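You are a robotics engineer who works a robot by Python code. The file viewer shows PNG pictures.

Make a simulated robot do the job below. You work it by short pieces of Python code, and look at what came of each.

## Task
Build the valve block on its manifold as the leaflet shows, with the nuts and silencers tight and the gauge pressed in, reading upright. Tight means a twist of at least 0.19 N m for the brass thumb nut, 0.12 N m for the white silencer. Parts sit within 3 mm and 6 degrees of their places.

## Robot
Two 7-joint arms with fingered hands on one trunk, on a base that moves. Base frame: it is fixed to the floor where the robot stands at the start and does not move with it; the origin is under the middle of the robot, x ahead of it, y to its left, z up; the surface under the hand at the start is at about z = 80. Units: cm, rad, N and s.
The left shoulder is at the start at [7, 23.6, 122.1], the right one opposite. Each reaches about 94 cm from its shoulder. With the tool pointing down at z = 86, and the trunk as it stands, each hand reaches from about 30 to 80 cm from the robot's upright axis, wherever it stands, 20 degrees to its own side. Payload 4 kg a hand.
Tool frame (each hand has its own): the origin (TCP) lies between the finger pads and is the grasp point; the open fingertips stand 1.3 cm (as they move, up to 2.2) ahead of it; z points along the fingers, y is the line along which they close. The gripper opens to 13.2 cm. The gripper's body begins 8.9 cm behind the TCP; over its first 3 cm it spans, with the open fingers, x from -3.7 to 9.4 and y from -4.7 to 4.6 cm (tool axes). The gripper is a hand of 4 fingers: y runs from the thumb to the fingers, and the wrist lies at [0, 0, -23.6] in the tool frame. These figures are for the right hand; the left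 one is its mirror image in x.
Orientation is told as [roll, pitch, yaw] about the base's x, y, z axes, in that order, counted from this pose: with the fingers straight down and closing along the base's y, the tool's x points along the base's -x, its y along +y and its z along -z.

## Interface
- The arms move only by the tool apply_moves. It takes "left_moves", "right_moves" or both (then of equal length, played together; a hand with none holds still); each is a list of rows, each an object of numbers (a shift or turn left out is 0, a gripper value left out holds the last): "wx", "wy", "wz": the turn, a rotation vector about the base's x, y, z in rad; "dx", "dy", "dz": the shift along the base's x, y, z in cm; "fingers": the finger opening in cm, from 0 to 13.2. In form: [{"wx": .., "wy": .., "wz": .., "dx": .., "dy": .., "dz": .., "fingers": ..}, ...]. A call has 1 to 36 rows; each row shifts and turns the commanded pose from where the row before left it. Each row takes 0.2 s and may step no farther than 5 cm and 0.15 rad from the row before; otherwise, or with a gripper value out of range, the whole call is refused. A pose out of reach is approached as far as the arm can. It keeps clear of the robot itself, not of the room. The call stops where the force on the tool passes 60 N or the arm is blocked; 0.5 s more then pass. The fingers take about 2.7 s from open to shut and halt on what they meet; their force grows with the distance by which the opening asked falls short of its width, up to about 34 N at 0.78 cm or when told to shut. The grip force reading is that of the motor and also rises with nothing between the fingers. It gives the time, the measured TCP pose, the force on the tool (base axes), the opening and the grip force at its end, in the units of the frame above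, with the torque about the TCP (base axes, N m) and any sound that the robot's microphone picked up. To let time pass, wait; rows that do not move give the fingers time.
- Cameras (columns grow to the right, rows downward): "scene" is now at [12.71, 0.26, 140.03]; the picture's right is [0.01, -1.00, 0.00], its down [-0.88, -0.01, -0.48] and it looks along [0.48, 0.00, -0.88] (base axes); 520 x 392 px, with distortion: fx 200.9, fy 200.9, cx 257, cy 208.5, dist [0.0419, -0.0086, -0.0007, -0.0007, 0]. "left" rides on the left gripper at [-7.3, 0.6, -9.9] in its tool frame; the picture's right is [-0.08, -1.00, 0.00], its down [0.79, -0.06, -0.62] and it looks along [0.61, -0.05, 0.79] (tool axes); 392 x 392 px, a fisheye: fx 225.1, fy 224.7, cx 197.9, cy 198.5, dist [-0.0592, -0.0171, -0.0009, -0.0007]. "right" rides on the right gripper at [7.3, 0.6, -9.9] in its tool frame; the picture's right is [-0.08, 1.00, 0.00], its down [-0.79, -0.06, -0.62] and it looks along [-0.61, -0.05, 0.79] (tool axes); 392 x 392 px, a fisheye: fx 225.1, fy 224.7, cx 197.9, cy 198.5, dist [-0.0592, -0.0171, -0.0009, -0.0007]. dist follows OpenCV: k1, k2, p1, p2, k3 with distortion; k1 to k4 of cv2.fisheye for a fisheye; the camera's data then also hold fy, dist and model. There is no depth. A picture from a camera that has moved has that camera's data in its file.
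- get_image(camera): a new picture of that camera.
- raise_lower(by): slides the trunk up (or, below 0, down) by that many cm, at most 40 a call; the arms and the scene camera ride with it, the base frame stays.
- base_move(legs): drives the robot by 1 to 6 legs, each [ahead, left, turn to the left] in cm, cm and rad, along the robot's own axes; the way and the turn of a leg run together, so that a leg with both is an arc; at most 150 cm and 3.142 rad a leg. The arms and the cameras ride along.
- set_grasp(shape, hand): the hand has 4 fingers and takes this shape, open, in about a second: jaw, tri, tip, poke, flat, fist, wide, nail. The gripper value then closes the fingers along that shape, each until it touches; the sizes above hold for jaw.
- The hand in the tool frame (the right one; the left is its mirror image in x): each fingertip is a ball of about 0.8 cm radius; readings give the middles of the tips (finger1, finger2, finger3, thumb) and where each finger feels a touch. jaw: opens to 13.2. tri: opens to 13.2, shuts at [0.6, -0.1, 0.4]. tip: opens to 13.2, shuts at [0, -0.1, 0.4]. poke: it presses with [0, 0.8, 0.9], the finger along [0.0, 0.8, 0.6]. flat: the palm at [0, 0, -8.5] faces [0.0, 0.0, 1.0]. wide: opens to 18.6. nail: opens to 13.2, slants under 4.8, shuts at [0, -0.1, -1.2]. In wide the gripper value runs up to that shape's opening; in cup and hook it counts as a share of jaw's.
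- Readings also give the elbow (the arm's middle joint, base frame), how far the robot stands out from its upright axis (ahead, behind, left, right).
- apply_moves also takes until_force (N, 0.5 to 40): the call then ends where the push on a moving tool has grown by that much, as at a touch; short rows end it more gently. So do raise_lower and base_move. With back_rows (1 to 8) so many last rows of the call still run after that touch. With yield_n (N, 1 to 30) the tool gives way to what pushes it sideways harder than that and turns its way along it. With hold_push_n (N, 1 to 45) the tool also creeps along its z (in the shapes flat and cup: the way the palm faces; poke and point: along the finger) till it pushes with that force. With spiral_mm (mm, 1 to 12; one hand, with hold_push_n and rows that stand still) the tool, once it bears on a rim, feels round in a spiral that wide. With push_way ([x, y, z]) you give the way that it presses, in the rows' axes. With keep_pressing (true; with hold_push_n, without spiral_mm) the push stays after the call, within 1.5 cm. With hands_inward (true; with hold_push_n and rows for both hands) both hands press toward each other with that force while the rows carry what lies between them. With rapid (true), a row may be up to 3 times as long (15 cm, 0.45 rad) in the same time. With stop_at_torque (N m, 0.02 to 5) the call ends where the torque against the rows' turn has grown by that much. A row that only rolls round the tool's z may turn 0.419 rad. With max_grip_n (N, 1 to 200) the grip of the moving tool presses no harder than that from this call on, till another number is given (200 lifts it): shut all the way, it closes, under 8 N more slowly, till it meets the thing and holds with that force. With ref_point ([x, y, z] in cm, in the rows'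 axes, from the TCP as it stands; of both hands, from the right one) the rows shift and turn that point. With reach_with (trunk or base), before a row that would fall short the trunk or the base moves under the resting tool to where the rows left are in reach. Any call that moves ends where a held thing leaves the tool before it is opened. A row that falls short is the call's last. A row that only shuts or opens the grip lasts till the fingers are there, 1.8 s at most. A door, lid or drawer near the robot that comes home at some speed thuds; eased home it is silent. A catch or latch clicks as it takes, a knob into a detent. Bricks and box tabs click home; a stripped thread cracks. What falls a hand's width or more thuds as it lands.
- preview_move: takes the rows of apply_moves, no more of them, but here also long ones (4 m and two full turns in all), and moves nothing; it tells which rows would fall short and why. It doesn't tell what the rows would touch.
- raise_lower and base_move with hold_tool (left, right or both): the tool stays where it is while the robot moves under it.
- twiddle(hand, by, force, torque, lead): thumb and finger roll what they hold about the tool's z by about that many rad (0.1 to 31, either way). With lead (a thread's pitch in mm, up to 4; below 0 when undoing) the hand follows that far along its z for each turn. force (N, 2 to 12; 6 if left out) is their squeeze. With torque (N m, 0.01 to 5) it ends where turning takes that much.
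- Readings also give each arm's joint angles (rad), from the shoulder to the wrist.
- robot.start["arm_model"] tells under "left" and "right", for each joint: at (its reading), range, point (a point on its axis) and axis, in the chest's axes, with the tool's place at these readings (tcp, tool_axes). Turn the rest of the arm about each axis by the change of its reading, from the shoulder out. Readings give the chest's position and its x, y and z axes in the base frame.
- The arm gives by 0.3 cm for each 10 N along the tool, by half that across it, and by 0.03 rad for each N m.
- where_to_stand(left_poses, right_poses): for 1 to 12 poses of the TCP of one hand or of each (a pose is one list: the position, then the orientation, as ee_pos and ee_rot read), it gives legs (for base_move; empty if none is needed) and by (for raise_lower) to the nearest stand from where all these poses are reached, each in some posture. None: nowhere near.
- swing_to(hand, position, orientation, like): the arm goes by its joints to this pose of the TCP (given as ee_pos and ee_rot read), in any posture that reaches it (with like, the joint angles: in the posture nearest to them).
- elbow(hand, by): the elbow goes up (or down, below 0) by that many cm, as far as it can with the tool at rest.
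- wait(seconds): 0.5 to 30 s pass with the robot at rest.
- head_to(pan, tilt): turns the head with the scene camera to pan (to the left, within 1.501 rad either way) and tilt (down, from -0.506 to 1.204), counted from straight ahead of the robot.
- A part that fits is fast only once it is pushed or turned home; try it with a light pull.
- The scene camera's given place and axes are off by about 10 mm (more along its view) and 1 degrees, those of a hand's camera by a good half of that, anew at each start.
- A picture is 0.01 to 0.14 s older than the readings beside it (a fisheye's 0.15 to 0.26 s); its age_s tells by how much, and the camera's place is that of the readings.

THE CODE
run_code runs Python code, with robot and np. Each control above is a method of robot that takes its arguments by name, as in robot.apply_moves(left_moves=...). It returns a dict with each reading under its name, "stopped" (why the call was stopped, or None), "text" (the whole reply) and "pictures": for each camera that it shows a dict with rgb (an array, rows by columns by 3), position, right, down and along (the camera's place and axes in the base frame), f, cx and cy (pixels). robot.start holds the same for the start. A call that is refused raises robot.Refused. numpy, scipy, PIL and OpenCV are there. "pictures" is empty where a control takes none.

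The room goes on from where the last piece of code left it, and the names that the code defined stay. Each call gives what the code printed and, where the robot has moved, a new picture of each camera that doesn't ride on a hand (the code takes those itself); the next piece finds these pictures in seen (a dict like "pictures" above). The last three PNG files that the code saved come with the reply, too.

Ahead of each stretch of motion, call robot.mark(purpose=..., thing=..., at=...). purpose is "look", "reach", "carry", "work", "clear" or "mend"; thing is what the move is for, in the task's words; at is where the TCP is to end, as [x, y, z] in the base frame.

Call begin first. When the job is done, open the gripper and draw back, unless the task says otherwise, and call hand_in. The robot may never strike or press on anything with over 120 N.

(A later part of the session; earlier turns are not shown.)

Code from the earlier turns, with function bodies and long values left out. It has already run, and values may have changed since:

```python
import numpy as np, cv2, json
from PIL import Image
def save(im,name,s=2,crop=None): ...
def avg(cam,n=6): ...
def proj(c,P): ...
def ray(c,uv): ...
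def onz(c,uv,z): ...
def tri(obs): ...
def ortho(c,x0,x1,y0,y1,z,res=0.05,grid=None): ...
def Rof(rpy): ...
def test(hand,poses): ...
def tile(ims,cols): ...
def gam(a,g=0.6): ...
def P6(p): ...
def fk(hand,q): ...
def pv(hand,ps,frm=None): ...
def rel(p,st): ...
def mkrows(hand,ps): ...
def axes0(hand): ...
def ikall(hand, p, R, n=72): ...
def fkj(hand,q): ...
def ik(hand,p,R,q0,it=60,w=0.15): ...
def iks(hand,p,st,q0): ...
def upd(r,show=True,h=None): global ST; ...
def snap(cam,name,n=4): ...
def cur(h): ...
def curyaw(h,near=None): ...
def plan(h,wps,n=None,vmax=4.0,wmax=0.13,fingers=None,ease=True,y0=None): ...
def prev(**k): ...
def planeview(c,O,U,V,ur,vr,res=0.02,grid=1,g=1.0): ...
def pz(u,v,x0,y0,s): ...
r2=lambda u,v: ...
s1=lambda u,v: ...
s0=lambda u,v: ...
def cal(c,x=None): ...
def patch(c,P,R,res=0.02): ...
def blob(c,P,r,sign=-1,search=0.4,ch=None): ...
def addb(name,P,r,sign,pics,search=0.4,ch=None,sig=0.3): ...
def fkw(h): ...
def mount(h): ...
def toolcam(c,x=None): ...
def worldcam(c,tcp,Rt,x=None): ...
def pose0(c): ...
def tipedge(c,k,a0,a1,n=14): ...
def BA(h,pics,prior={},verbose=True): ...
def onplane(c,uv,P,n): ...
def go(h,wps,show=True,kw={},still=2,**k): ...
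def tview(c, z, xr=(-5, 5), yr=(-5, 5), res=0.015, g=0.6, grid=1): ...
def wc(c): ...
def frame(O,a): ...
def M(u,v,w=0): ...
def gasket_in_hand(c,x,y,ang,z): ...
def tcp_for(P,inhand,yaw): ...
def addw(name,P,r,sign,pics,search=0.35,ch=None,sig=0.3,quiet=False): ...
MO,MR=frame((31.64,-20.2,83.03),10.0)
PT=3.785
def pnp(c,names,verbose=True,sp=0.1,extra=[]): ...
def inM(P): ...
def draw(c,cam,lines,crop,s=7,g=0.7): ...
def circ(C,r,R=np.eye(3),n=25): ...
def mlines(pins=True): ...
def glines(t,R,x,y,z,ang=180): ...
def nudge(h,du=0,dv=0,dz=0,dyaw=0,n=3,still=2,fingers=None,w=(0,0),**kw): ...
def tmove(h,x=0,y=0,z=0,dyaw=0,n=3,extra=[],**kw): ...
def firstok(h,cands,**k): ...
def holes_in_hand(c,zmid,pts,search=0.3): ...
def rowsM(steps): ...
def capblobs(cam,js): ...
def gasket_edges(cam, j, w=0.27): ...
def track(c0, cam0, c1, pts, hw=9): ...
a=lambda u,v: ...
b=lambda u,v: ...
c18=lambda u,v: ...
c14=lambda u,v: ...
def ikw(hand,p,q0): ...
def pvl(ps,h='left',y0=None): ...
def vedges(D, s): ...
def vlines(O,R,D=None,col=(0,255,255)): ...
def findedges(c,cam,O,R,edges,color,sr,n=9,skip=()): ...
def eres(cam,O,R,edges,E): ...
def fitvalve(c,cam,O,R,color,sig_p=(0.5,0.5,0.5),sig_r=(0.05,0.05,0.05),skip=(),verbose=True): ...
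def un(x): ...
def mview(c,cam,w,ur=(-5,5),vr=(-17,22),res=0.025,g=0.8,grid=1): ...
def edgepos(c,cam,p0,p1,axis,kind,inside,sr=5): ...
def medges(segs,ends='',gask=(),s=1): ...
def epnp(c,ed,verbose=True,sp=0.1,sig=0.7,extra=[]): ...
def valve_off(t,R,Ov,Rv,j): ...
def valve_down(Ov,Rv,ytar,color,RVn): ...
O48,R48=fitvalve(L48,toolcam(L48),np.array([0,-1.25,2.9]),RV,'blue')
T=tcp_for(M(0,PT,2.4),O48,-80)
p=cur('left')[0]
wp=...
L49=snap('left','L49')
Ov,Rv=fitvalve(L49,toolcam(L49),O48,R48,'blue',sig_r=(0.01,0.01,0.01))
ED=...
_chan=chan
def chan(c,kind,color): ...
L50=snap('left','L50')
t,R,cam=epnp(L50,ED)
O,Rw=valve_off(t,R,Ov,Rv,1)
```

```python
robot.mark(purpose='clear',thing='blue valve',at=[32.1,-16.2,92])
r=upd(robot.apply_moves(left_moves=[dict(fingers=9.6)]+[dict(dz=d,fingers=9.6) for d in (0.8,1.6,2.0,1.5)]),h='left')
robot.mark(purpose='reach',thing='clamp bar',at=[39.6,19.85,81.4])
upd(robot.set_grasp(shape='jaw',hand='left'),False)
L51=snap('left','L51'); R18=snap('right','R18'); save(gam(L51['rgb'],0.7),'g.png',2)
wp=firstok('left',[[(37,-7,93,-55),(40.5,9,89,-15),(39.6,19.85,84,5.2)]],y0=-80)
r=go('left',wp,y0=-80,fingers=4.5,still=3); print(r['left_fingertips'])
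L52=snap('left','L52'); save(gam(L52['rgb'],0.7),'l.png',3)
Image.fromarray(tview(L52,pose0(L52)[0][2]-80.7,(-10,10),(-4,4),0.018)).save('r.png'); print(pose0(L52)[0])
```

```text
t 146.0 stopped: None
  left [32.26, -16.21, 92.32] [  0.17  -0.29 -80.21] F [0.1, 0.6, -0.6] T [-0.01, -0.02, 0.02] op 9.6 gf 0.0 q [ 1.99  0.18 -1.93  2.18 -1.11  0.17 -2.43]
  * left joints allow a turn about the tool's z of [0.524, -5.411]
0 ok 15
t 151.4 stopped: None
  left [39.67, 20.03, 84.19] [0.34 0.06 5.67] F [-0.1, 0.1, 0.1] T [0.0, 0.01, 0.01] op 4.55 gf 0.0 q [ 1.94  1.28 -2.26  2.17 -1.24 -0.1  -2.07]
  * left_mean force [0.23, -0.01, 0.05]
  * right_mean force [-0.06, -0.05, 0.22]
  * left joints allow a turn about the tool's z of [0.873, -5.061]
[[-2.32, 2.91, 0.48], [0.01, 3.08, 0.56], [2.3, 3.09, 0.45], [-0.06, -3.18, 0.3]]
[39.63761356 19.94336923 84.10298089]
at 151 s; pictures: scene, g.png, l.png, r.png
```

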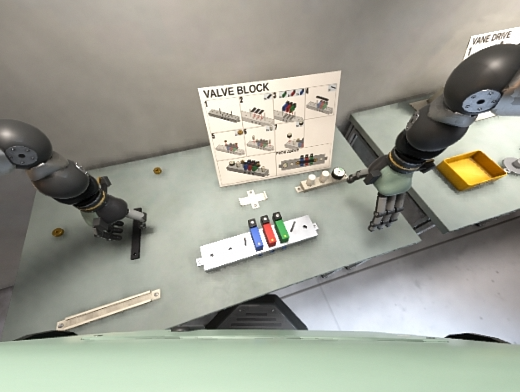

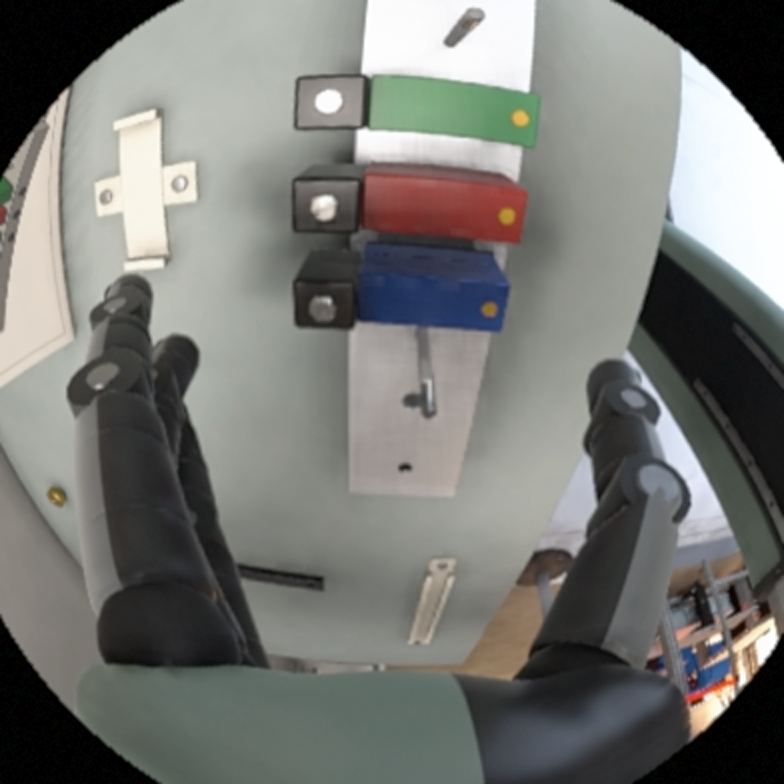

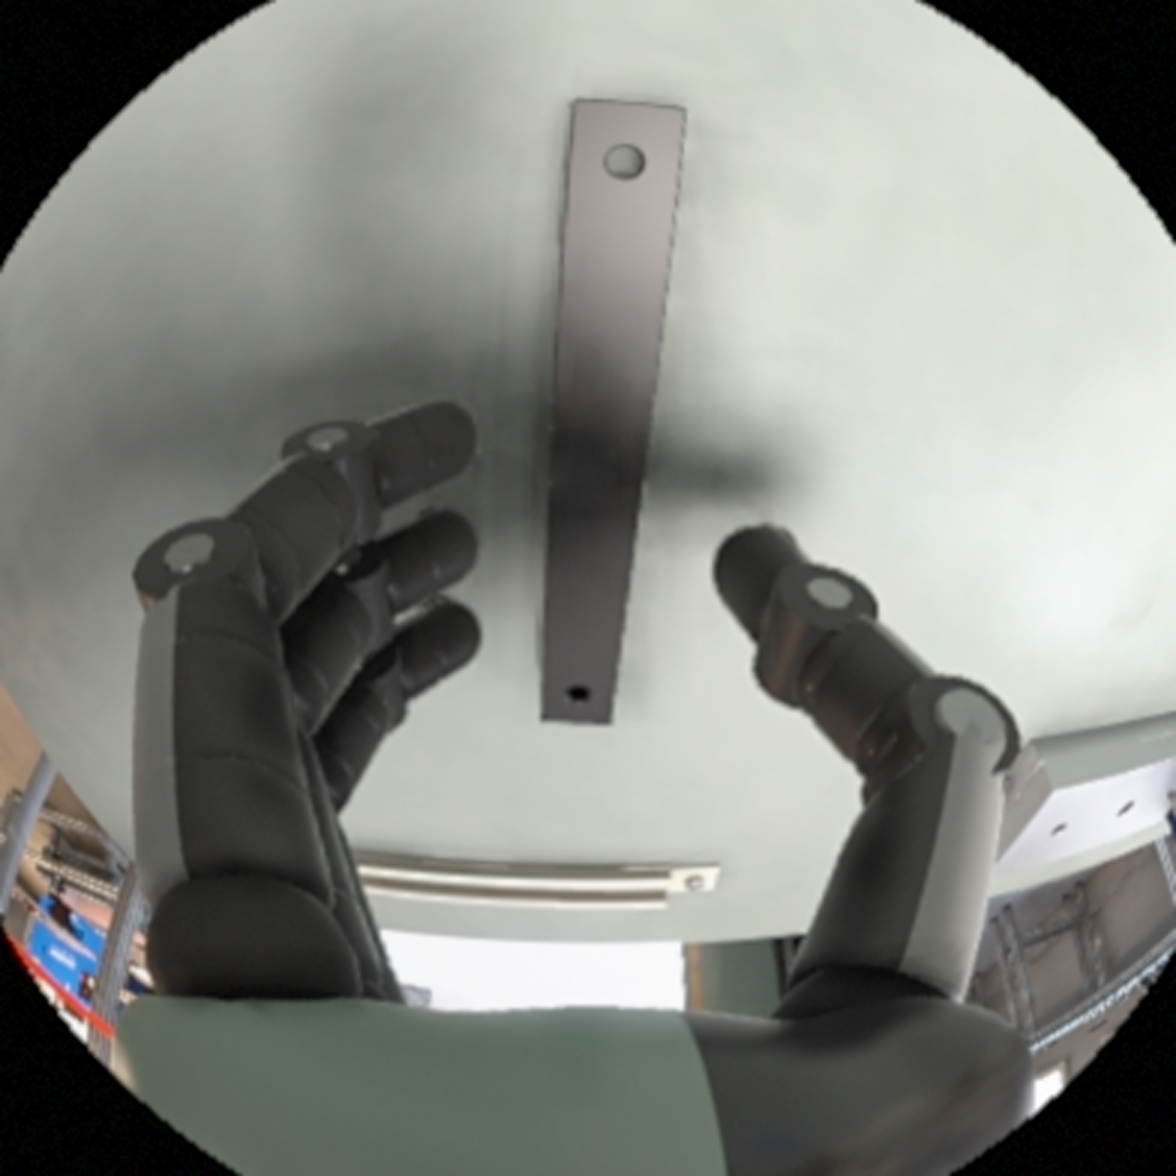

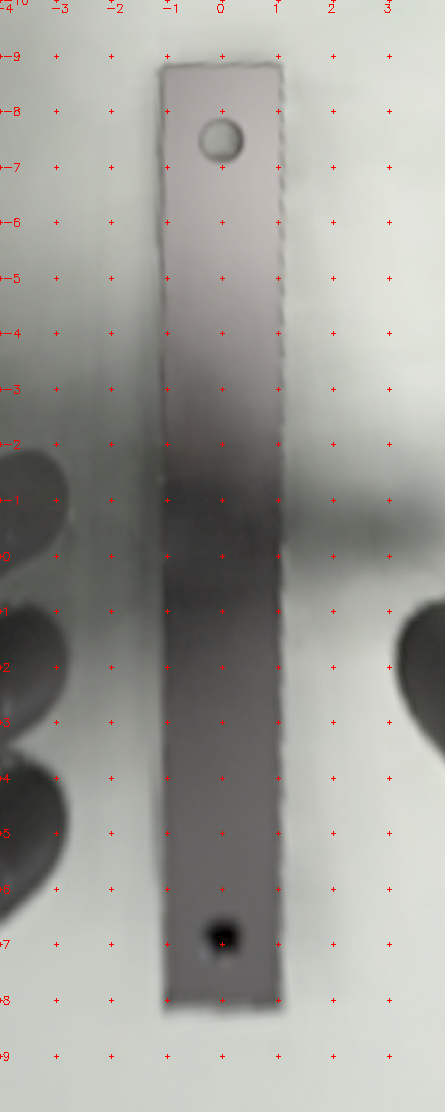

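```python
r=tmove('left',-0.32,0.05,-2.3,0,n=4,extra=[dict(dz=-0.15,fingers=3.4)]*3,until_force=3)
r=upd(robot.apply_moves(left_moves=[dict(fingers=1.0),dict(fingers=1.0)],max_grip_n=18),h='left'); print(r['left_fingertips'])
L53=snap('left','L53'); save(gam(L53['rgb'],0.7),'l.png',2); print(pose0(L53)[0])
Image.fromarray(tview(L53,pose0(L53)[0][2]-80.7,(-10,10),(-4,4),0.022)).save('r.png')
```

```text
t 153.4 stopped: stopped in row 7 (left hand): the force on the tool changed by as much as was asked; the commanded pose now lies on the row's line, as far along as the tool got
  left [39.8, 20.03, 81.5] [ 0.34 -0.06  5.67] F [0.3, 0.6, 4.0] T [0.0, 0.01, 0.02] op 2.58 gf 8.6 q [ 1.83  1.27 -2.2   2.13 -1.21 -0.14 -2.09]
  * left_touch [[-2.35, 1.21, 0.69], [-0.12, 1.2, 0.71], [2.36, 1.21, 0.71], [0.02, -0.94, 0.68]]
  * left joints allow a turn about the tool's z of [0.873, -5.061]
  * stopped in row 7 (left hand) the force on the tool changed by as much as was asked; the commanded pose now lies on the row's line, as far along as the tool got
  tips [[-2.33, 1.78, 0.35], [-0.03, 1.79, 0.42], [2.35, 1.77, 0.27], [-0.04, -1.3, -0.13]]
t 154.3 stopped: None
  left [39.85, 19.98, 81.7] [ 0.34 -0.06  5.67] F [-0.8, 2.8, 7.6] T [-0.01, -0.01, 0.01] op 1.83 gf 5.3 q [ 1.84  1.27 -2.2   2.13 -1.22 -0.13 -2.09]
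  * left_mean force [-0.43, 2.29, 6.72]
  * left_touch [[-2.36, 1.05, 0.84], [0.06, 1.17, 0.83], [2.3, 1.13, 0.89], [-0.01, -1.04, 0.87]]
  * right_mean force [-0.11, 0.03, -0.23]
  * left joints allow a turn about the tool's z of [0.873, -5.061]
[[-2.34, 1.64, 0.55], [-0.04, 1.74, 0.48], [2.31, 1.66, 0.48], [-0.04, -1.15, 0.04]]
[39.89446017 19.92178824 81.70518862]
at 154 s; pictures: scene, l.png, r.png
```

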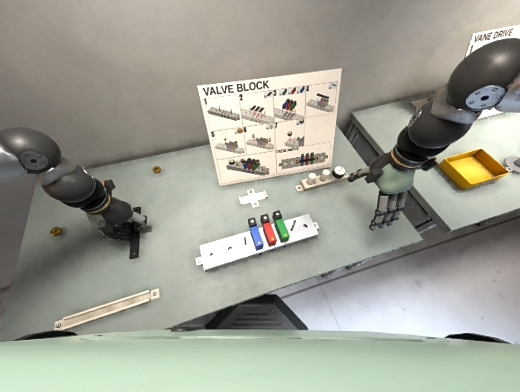

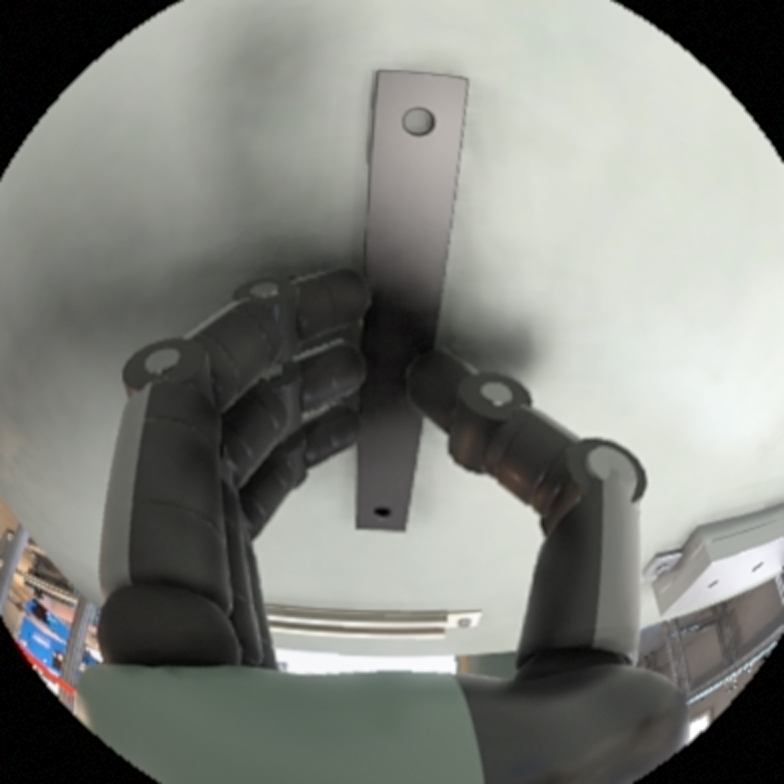

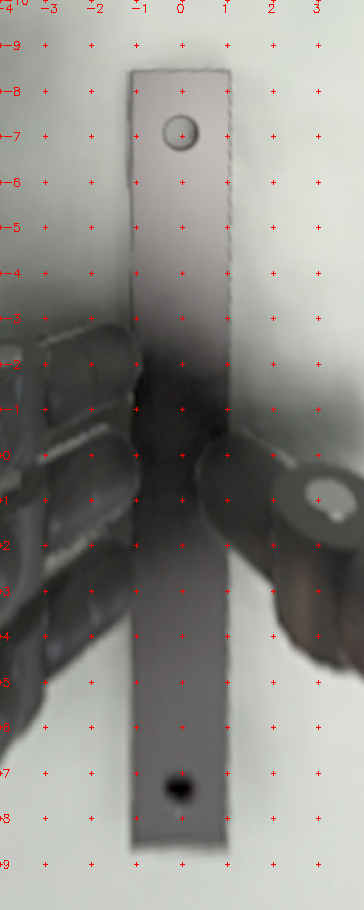

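```python
robot.mark(purpose='mend',thing='clamp bar',at=[39.85,19.95,81.35])
r=upd(robot.apply_moves(left_moves=[dict(dz=0.3,fingers=3.6),dict(fingers=3.6),dict(fingers=3.6),dict(fingers=3.6)],max_grip_n=7),h='left'); print(r['left_fingertips'])
L54=snap('left','L54'); save(gam(L54['rgb'],0.7),'l.png',2); print(pose0(L54)[0])
```

```text
t 155.3 stopped: None
  left [39.81, 19.9, 81.65] [0.34 0.06 5.67] F [-0.2, -0.1, 0.4] T [0.02, 0.01, 0.0] op 3.57 gf 0.0 q [ 1.84  1.27 -2.2   2.13 -1.22 -0.13 -2.09]
  * left_mean force [-0.04, -0.23, 0.28]
  * right_mean force [0.06, 0.07, -0.26]
  * left joints allow a turn about the tool's z of [0.873, -5.061]
[[-2.25, 2.64, 0.53], [-0.02, 2.64, 0.48], [2.32, 2.61, 0.49], [0.02, -2.78, 0.4]]
[39.83956713 19.8650133  81.61698108]
at 155 s; pictures: scene, l.png
```

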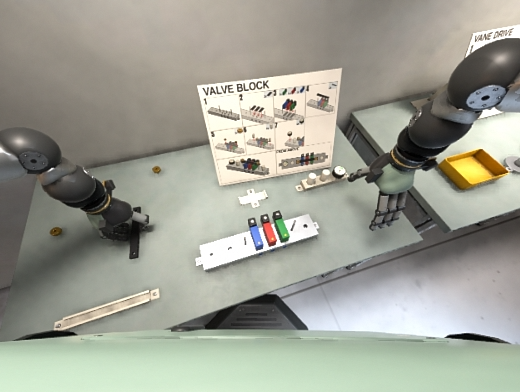

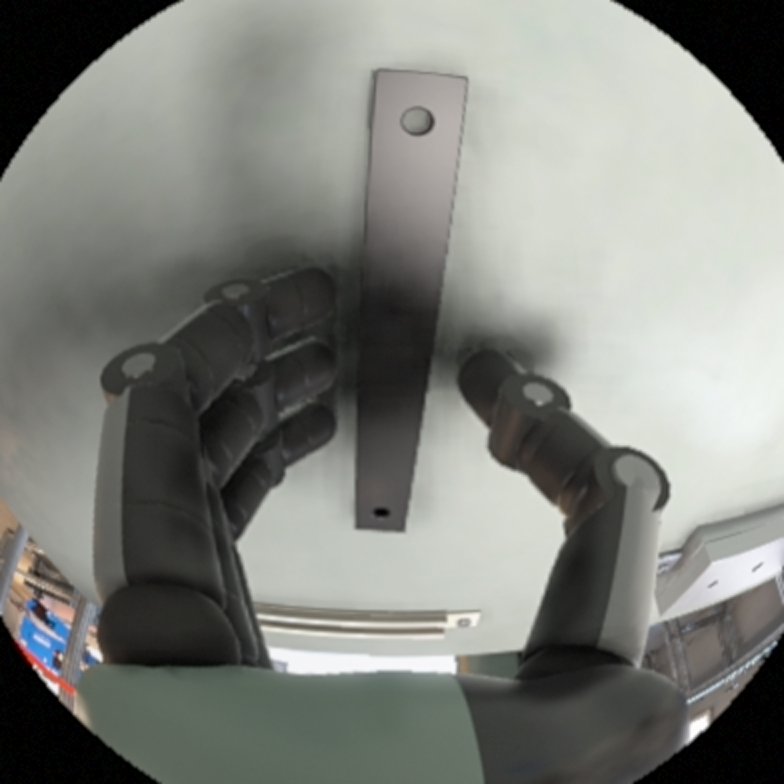

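```python
robot.mark(purpose='reach',thing='clamp bar',at=[39.85,19.95,81.35])
r=upd(robot.apply_moves(left_moves=[dict(dz=-0.12)]*4,until_force=2.5),h='left'); print(r['left_fingertips'])
r=upd(robot.apply_moves(left_moves=[dict(fingers=0),dict(fingers=0)],max_grip_n=7),h='left'); print(r['left_fingertips'])
L55=snap('left','L55'); save(gam(L55['rgb'],0.7),'l.png',2); print(pose0(L55)[0])
```

```text
t 156.7 stopped: stopped in row 4 (left hand): the force on the tool changed by as much as was asked; the commanded pose now lies on the row's line, as far along as the tool got
  left [39.86, 19.96, 81.43] [0.34 0.06 5.67] F [0.3, -0.2, 0.1] T [0.0, -0.03, 0.01] op 3.66 gf 0.0 q [ 1.83  1.27 -2.2   2.13 -1.21 -0.14 -2.09]
  * left joints allow a turn about the tool's z of [0.873, -5.061]
  * stopped in row 4 (left hand) the force on the tool changed by as much as was asked; the commanded pose now lies on the row's line, as far along as the tool got
[[-2.25, 2.64, 0.53], [-0.02, 2.64, 0.48], [2.32, 2.61, 0.49], [-0.03, -2.8, 0.29]]
t 159.1 stopped: None
  left [39.7, 19.79, 81.53] [ 0.34 -0.06  5.67] F [0.5, 0.5, 1.7] T [-0.02, -0.01, 0.02] op 1.74 gf 7.0 q [ 1.83  1.28 -2.19  2.13 -1.21 -0.14 -2.09]
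  * left_mean force [0.0, -0.02, 0.82]
  * left_touch [[-2.26, 1.01, 0.76], [-0.07, 1.03, 0.71], [2.25, 1.04, 0.74], [0.1, -1.22, 0.65]]
  * right_mean force [0.09, -0.03, 0.07]
  * left joints allow a turn about the tool's z of [0.873, -5.061]
[[-2.35, 1.57, 0.62], [0.03, 1.7, 0.45], [2.26, 1.57, 0.6], [-0.02, -1.75, 0.34]]
[39.70078458 19.84826274 81.52267335]
at 159 s; pictures: scene, l.png
```

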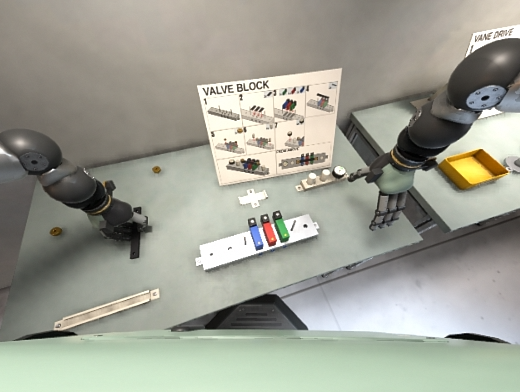

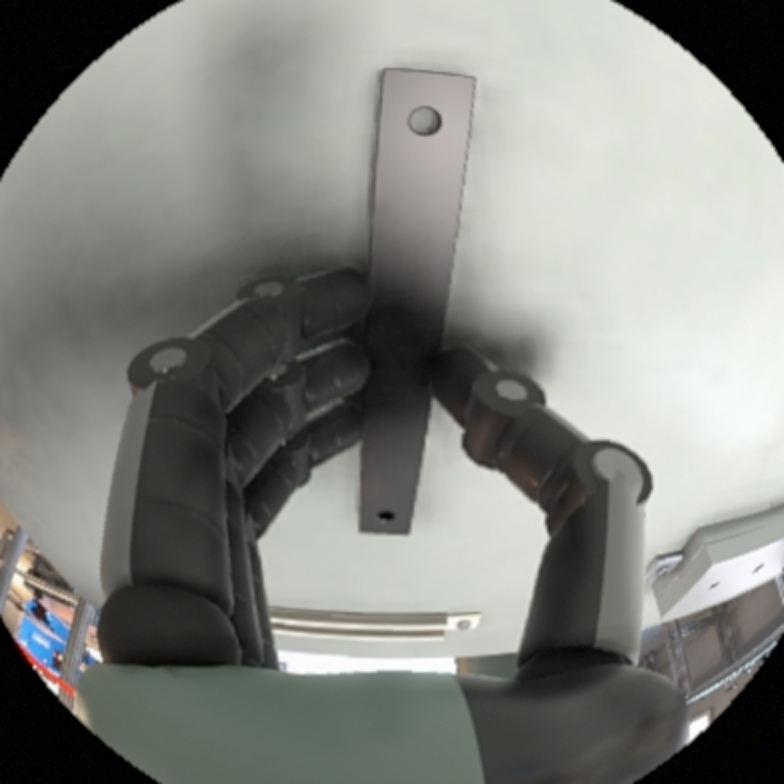

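```python
robot.mark(purpose='carry',thing='clamp bar',at=[31.5,-20.2,88.9])
r=upd(robot.apply_moves(left_moves=[dict(fingers=0),dict(dz=0.4),dict(dz=0.7),dict(dz=0.9),dict(dz=0.0),dict(dz=0.0),dict(dz=0.0)],max_grip_n=12),h='left'); print(r['left_fingertips'])
L56=snap('left','L56'); save(gam(L56['rgb'],0.7),'l.png',2); print(pose0(L56)[0])
Image.fromarray(np.hstack([tview(c,0.72,(-10,10),(-4,4),0.02) for c in(L55,L56)])).save('r.png')
```

```text
t 160.8 stopped: None
  left [39.88, 20.08, 83.45] [0.34 0.06 5.67] F [0.4, -0.2, -1.1] T [0.05, 0.02, 0.02] op 1.1 gf 12.0 q [ 1.87  1.3  -2.17  2.16 -1.27 -0.11 -2.08]
  * left_mean force [-0.1, 0.1, -0.47]
  * left_touch [[-2.31, 0.65, 0.74], [-0.05, 0.64, 0.56], [2.28, 0.64, 0.73], [0.01, -1.51, 1.3]]
  * right_mean force [-0.13, -0.12, -0.03]
  * left joints allow a turn about the tool's z of [0.873, -5.061]
[[-2.24, 1.22, 0.57], [0.05, 1.17, 0.55], [2.31, 1.21, 0.43], [-0.08, -1.34, 0.31]]
[39.87504015 20.04810703 83.41187903]
at 161 s; pictures: scene, l.png, r.png
```

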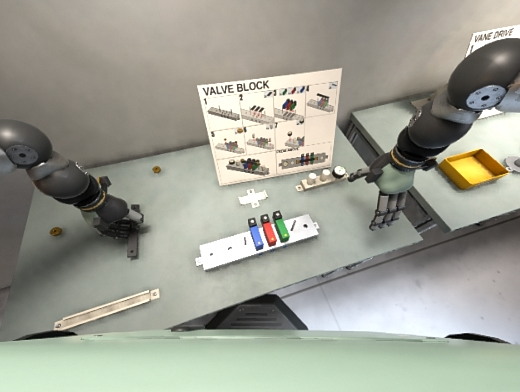

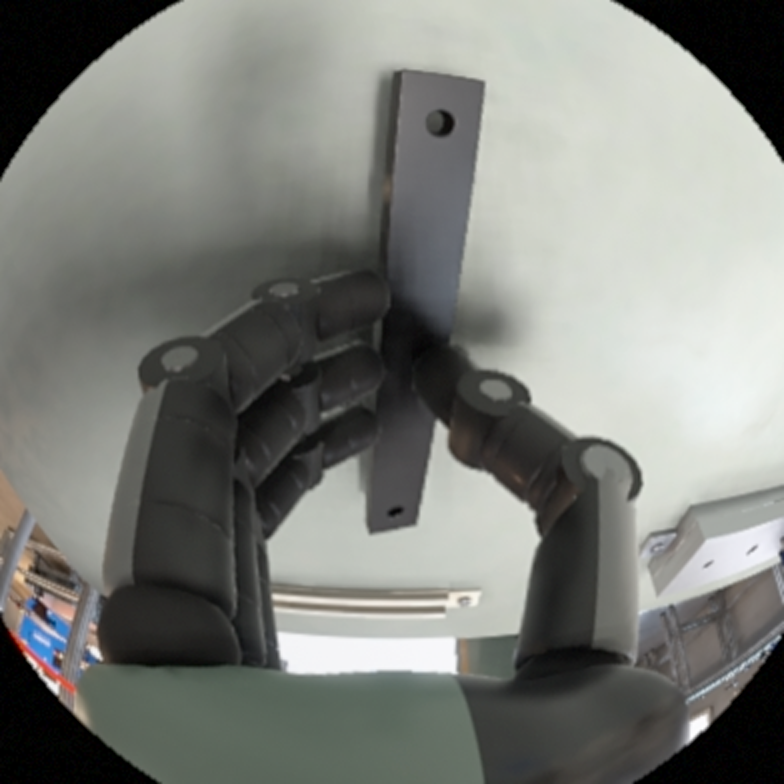

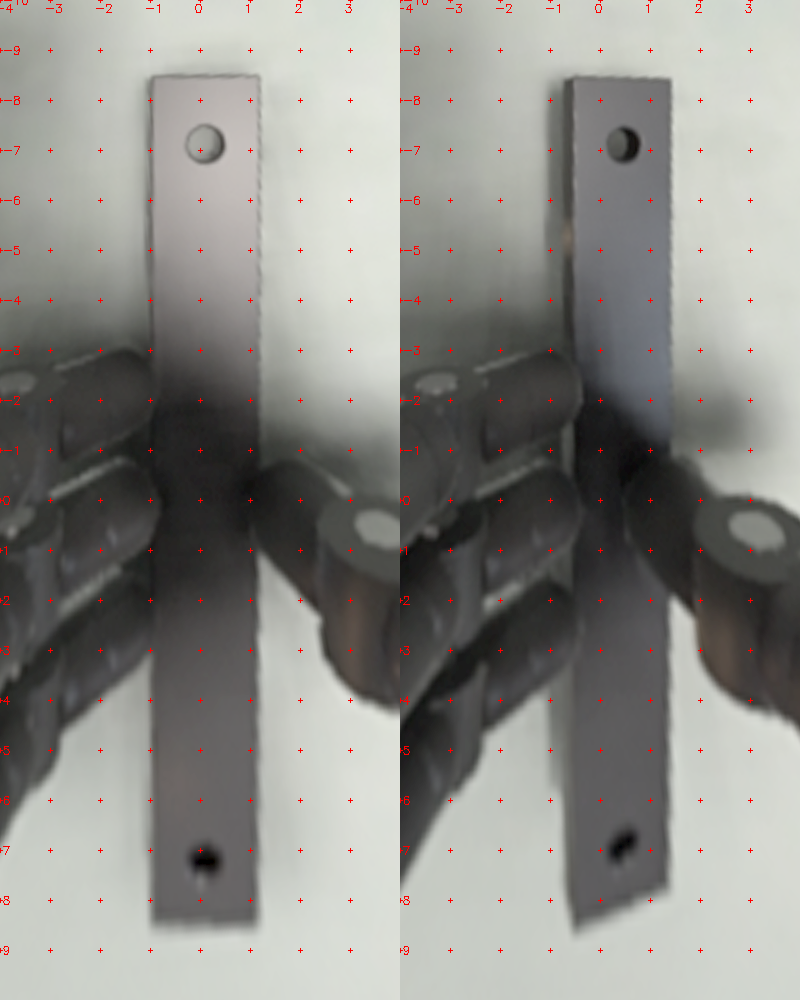

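```python
robot.mark(purpose='mend',thing='clamp bar',at=[39.85,20.0,81.6])
r=upd(robot.apply_moves(left_moves=[dict(dz=-0.4)]*3+[dict(dz=-0.15)]*4,until_force=3),h='left'); print(r['left_fingertips'])
r=upd(robot.apply_moves(left_moves=[dict(fingers=3.8),dict(dz=0.7,fingers=3.8),dict(dz=0.7,fingers=3.8)]),h='left')
upd(robot.set_grasp(shape='nail',hand='left'),False)
r=upd(robot.apply_moves(left_moves=[dict(fingers=3.3),dict(dz=-0.8,fingers=3.3),dict(dz=-0.8,fingers=3.3),dict(fingers=3.3),dict(fingers=3.3),dict(fingers=3.3)],max_grip_n=7),h='left'); print(r['left_fingertips'])
L57=snap('left','L57'); save(gam(L57['rgb'],0.7),'l.png',2); print(pose0(L57)[0])
Image.fromarray(tview(L57,pose0(L57)[0][2]-80.75,(-10,10),(-4,4),0.02)).save('r.png')
```

```text
t 162.6 stopped: stopped in row 6 (left hand): the force on the tool changed by as much as was asked; the commanded pose now lies on the row's line, as far along as the tool got
  left [39.78, 20.01, 81.96] [0.34 0.06 5.67] F [0.0, -0.1, -0.9] T [-0.02, 0.01, -0.04] op 1.06 gf 12.3 q [ 1.83  1.28 -2.17  2.14 -1.23 -0.13 -2.09]
  * left_touch [[-2.36, 0.62, 0.66], [-0.07, 0.53, 0.69], [2.33, 0.57, 0.76], [0.05, -1.42, 1.4]]
  * left joints allow a turn about the tool's z of [0.873, -5.061]
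  * stopped in row 6 (left hand) the force on the tool changed by as much as was asked; the commanded pose now lies on the row's line, as far along as the tool got
[[-2.24, 1.22, 0.57], [0.08, 1.15, 0.52], [2.31, 1.21, 0.43], [-0.08, -1.34, 0.31]]
t 164.7 stopped: None
  left [39.73, 20.03, 83.55] [ 0.23 -0.06  5.67] F [-0.1, -0.1, -0.1] T [0.04, 0.0, -0.01] op 3.91 gf 0.1 q [ 1.86  1.3  -2.15  2.16 -1.27 -0.11 -2.08]
  * left joints allow a turn about the tool's z of [0.873, -5.061]
t 169.3 stopped: None
  left [39.82, 19.9, 81.83] [0.34 0.06 5.67] F [-0.2, 0.1, 0.1] T [0.0, -0.01, 0.02] op 3.27 gf 0.1 q [ 1.82  1.28 -2.17  2.13 -1.23 -0.13 -2.09]
  * left_mean force [-0.31, 0.41, 0.13]
  * right_mean force [-0.03, 0.2, 0.1]
  * left joints allow a turn about the tool's z of [0.873, -5.061]
[[-2.3, 9.97, -0.98], [-0.02, 2.44, -1.14], [2.27, 10.11, -1.13], [0.02, -2.64, -1.17]]
[39.85232533 19.8139363  81.83010687]
at 169 s; pictures: scene, l.png, r.png
```

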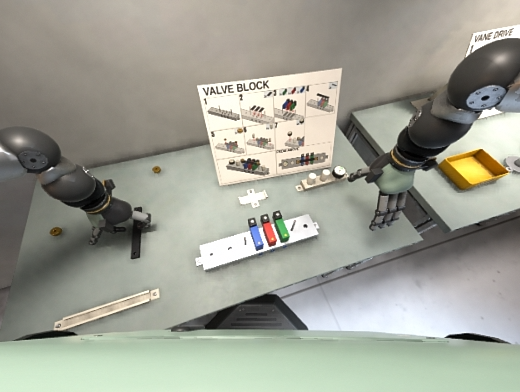

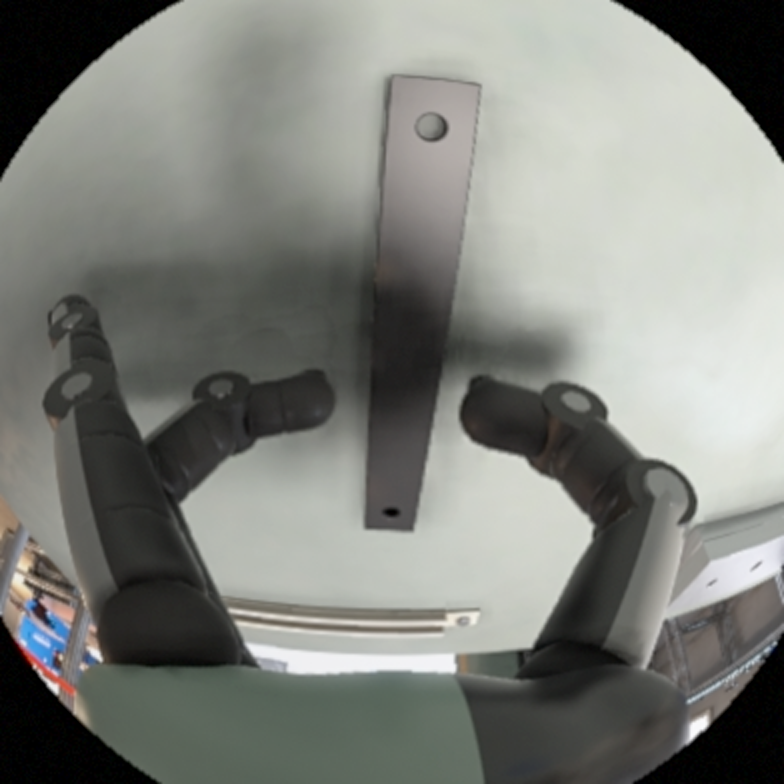

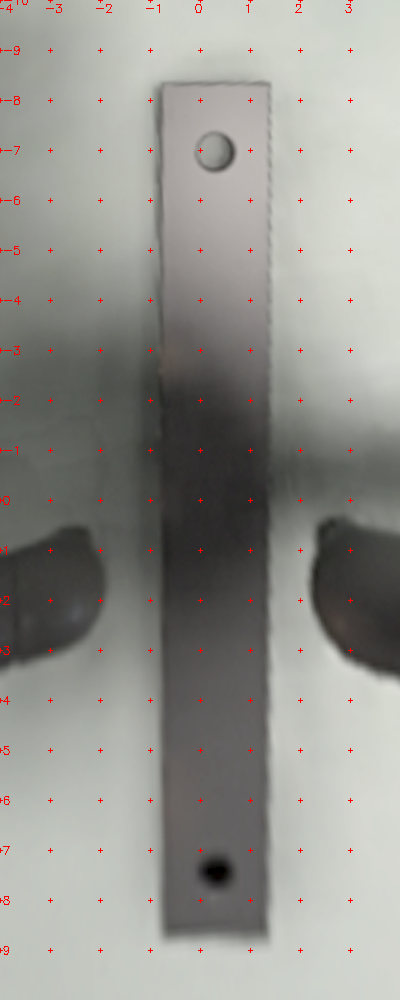

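```python
r=tmove('left',0.2,-0.22,-1.4,0,n=3,extra=[dict(dz=-0.2)]*6,until_force=3)
r=upd(robot.apply_moves(left_moves=[dict(fingers=0)],max_grip_n=7,hold_push_n=3),h='left'); print(r['left_fingertips'])
L58=snap('left','L58'); save(gam(L58['rgb'],0.7),'l.png',2); print(pose0(L58)[0])
```

```text
t 171.5 stopped: stopped in row 8 (left hand): the force on the tool changed by as much as was asked; the commanded pose now lies on the row's line, as far along as the tool got
  left [39.74, 19.68, 79.73] [0.23 0.06 5.67] F [0.9, 0.3, 0.4] T [-0.03, -0.02, -0.01] op 3.3 gf 0.0 q [ 1.76  1.26 -2.18  2.11 -1.17 -0.17 -2.1 ]
  * left_touch [None, None, None, [-0.04, -2.61, -0.25]]
  * left joints allow a turn about the tool's z of [0.873, -5.061]
  * stopped in row 8 (left hand) the force on the tool changed by as much as was asked; the commanded pose now lies on the row's line, as far along as the tool got
  tips [[-2.31, 10.32, -1.25], [-0.02, 2.44, -1.14], [2.3, 10.36, -1.26], [-0.03, -2.55, -1.31]]
t 173.6 stopped: None
  left [39.66, 19.81, 79.58] [1.32 0.23 5.61] F [0.0, 5.5, 6.3] T [0.68, 0.13, -0.09] op 1.78 gf 7.1 q [ 1.76  1.25 -2.18  2.11 -1.19 -0.18 -2.09]
  * left_touch [[-2.33, 9.58, 0.01], [0.02, 0.85, -1.09], [2.28, 9.48, 0.02], [-0.01, -1.28, -1.09]]
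  * left joints allow a turn about the tool's z of [0.873, -5.061]
[[-2.34, 9.59, -0.61], [0.01, 1.49, -1.2], [2.31, 9.51, -0.69], [-0.04, -1.97, -1.31]]
[39.60330663 19.81796418 79.66158056]
at 174 s; pictures: scene, l.png
```

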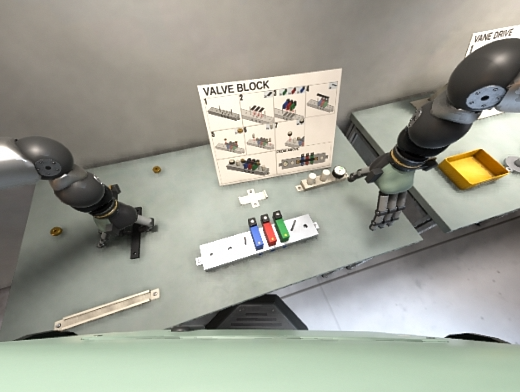

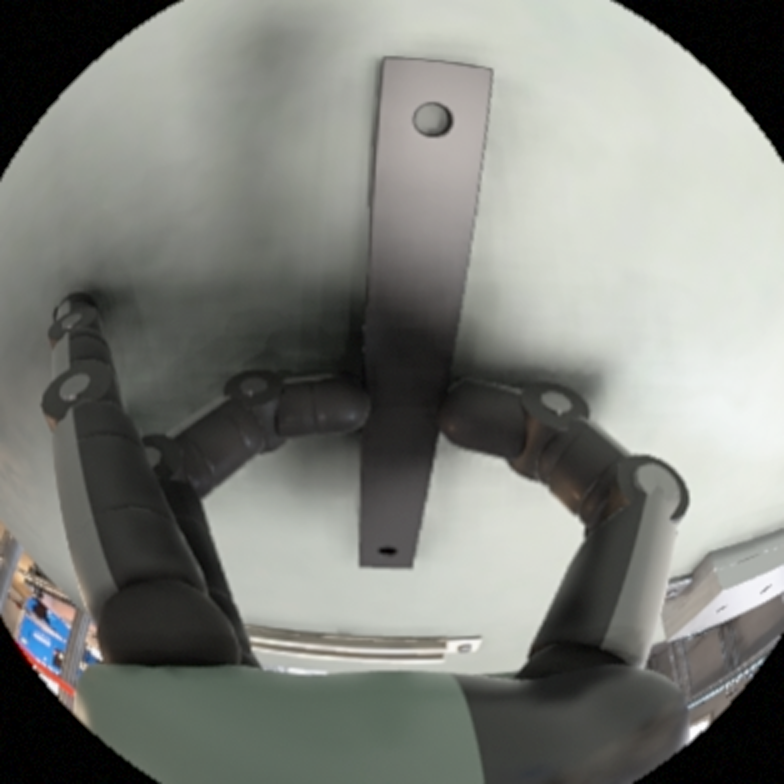

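```python
robot.mark(purpose='carry',thing='clamp bar',at=[31.5,-20.2,87.5])
r=upd(robot.apply_moves(left_moves=[dict(dz=0.5),dict(dz=0.7),dict(dz=0.8),dict(dz=0.0),dict(dz=0.0),dict(dz=0.0)]),h='left'); print(r['left_fingertips'])
L59=snap('left','L59'); save(gam(L59['rgb'],0.7),'l.png',2); print(pose0(L59)[0])
Image.fromarray(np.hstack([tview(c,-1.1,(-10,10),(-4,4),0.02) for c in(L58,L59)])).save('r.png')
```

```text
t 174.8 stopped: None
  left [39.73, 19.58, 81.51] [0.06 0.17 5.33] F [0.6, -0.1, -0.3] T [-0.05, 0.03, 0.01] op 1.77 gf 7.5 q [ 1.79  1.28 -2.15  2.14 -1.22 -0.14 -2.09]
  * left_mean force [-0.1, 0.2, -0.59]
  * left_touch [None, [-0.02, 0.91, -1.04], None, [-0.05, -1.3, -1.05]]
  * right_mean force [0.05, -0.08, -0.14]
  * left joints allow a turn about the tool's z of [0.873, -5.061]
[[-2.29, 8.75, -0.15], [0.01, 1.49, -1.2], [2.31, 8.45, 0.22], [-0.04, -1.97, -1.31]]
[39.72693604 19.60858289 81.4533822 ]
at 175 s; pictures: scene, l.png, r.png
```

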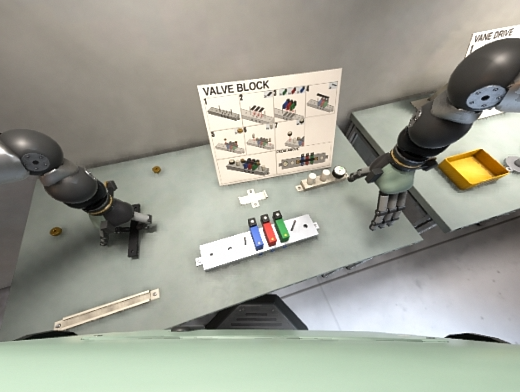

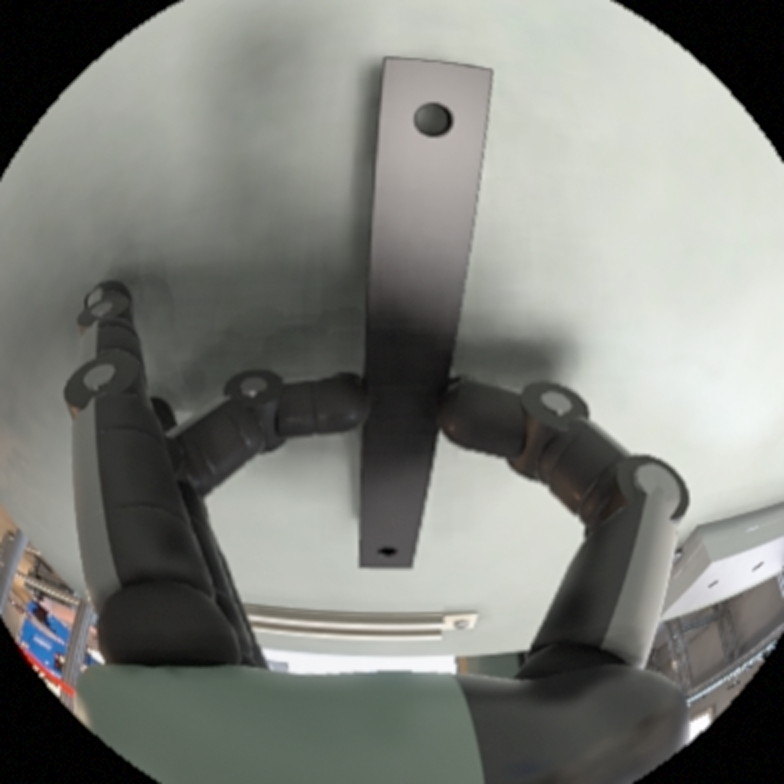

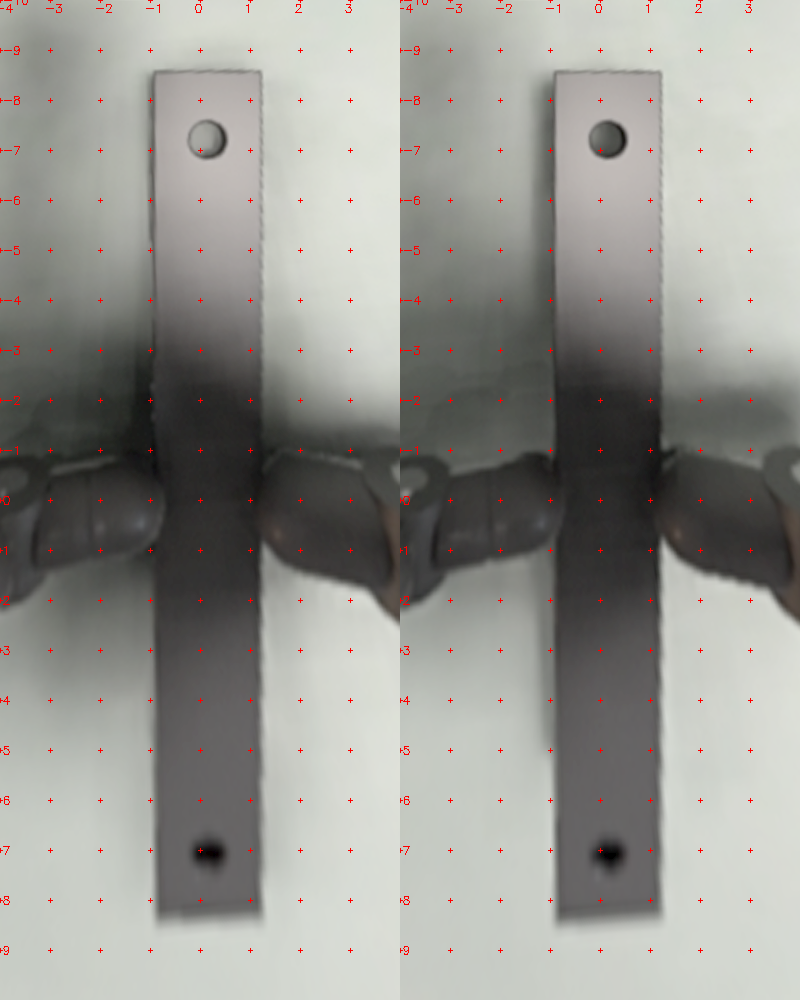

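```python
T=tcp_for(M(0,0,7.6),[-0.07,-0.165,-0.3],-80); print(T)
robot.mark(purpose='carry',thing='clamp bar',at=[float(T[0]),float(T[1]),87.5])
wp=firstok('left',[[(40,16,86,-2),(40,-2,91.5,-42),(34,-16,92.3,-73),(T[0],T[1],T[2],-80)]],y0=5,vmax=3.0,wmax=0.11)
r=go('left',wp,y0=5,vmax=3.0,wmax=0.11,still=3)
L60=snap('left','L60'); R19=snap('right','R19'); save(gam(L60['rgb'],0.7),'l.png',3); save(gam(R19['rgb'],0.8),'r.png',7,(150,230,270,365))
Image.fromarray(np.hstack([tview(c,-1.1,(-10,10),(-4,4),0.025) for c in(L59,L60)])).save('g.png')
```

```text
[ 31.6623129  -20.12498577  90.33      ]
0 ok 19
t 179.9 stopped: None
  left [31.74, -20.11, 90.48] [ -0.11   0.   -79.64] F [-0.4, 0.0, -0.8] T [0.01, -0.04, 0.0] op 1.59 gf 7.2 q [ 1.88  0.08 -1.86  2.07 -1.19  0.15 -2.42]
  * left_mean force [-0.16, -0.24, -0.94]
  * left_touch [None, [0.02, 0.84, -0.49], None, [-0.01, -1.3, -0.35]]
  * right_mean force [0.13, 0.23, 0.15]
  * left joints allow a turn about the tool's z of [0.524, -5.411]
at 180 s; pictures: scene, l.png, r.png, g.png
```

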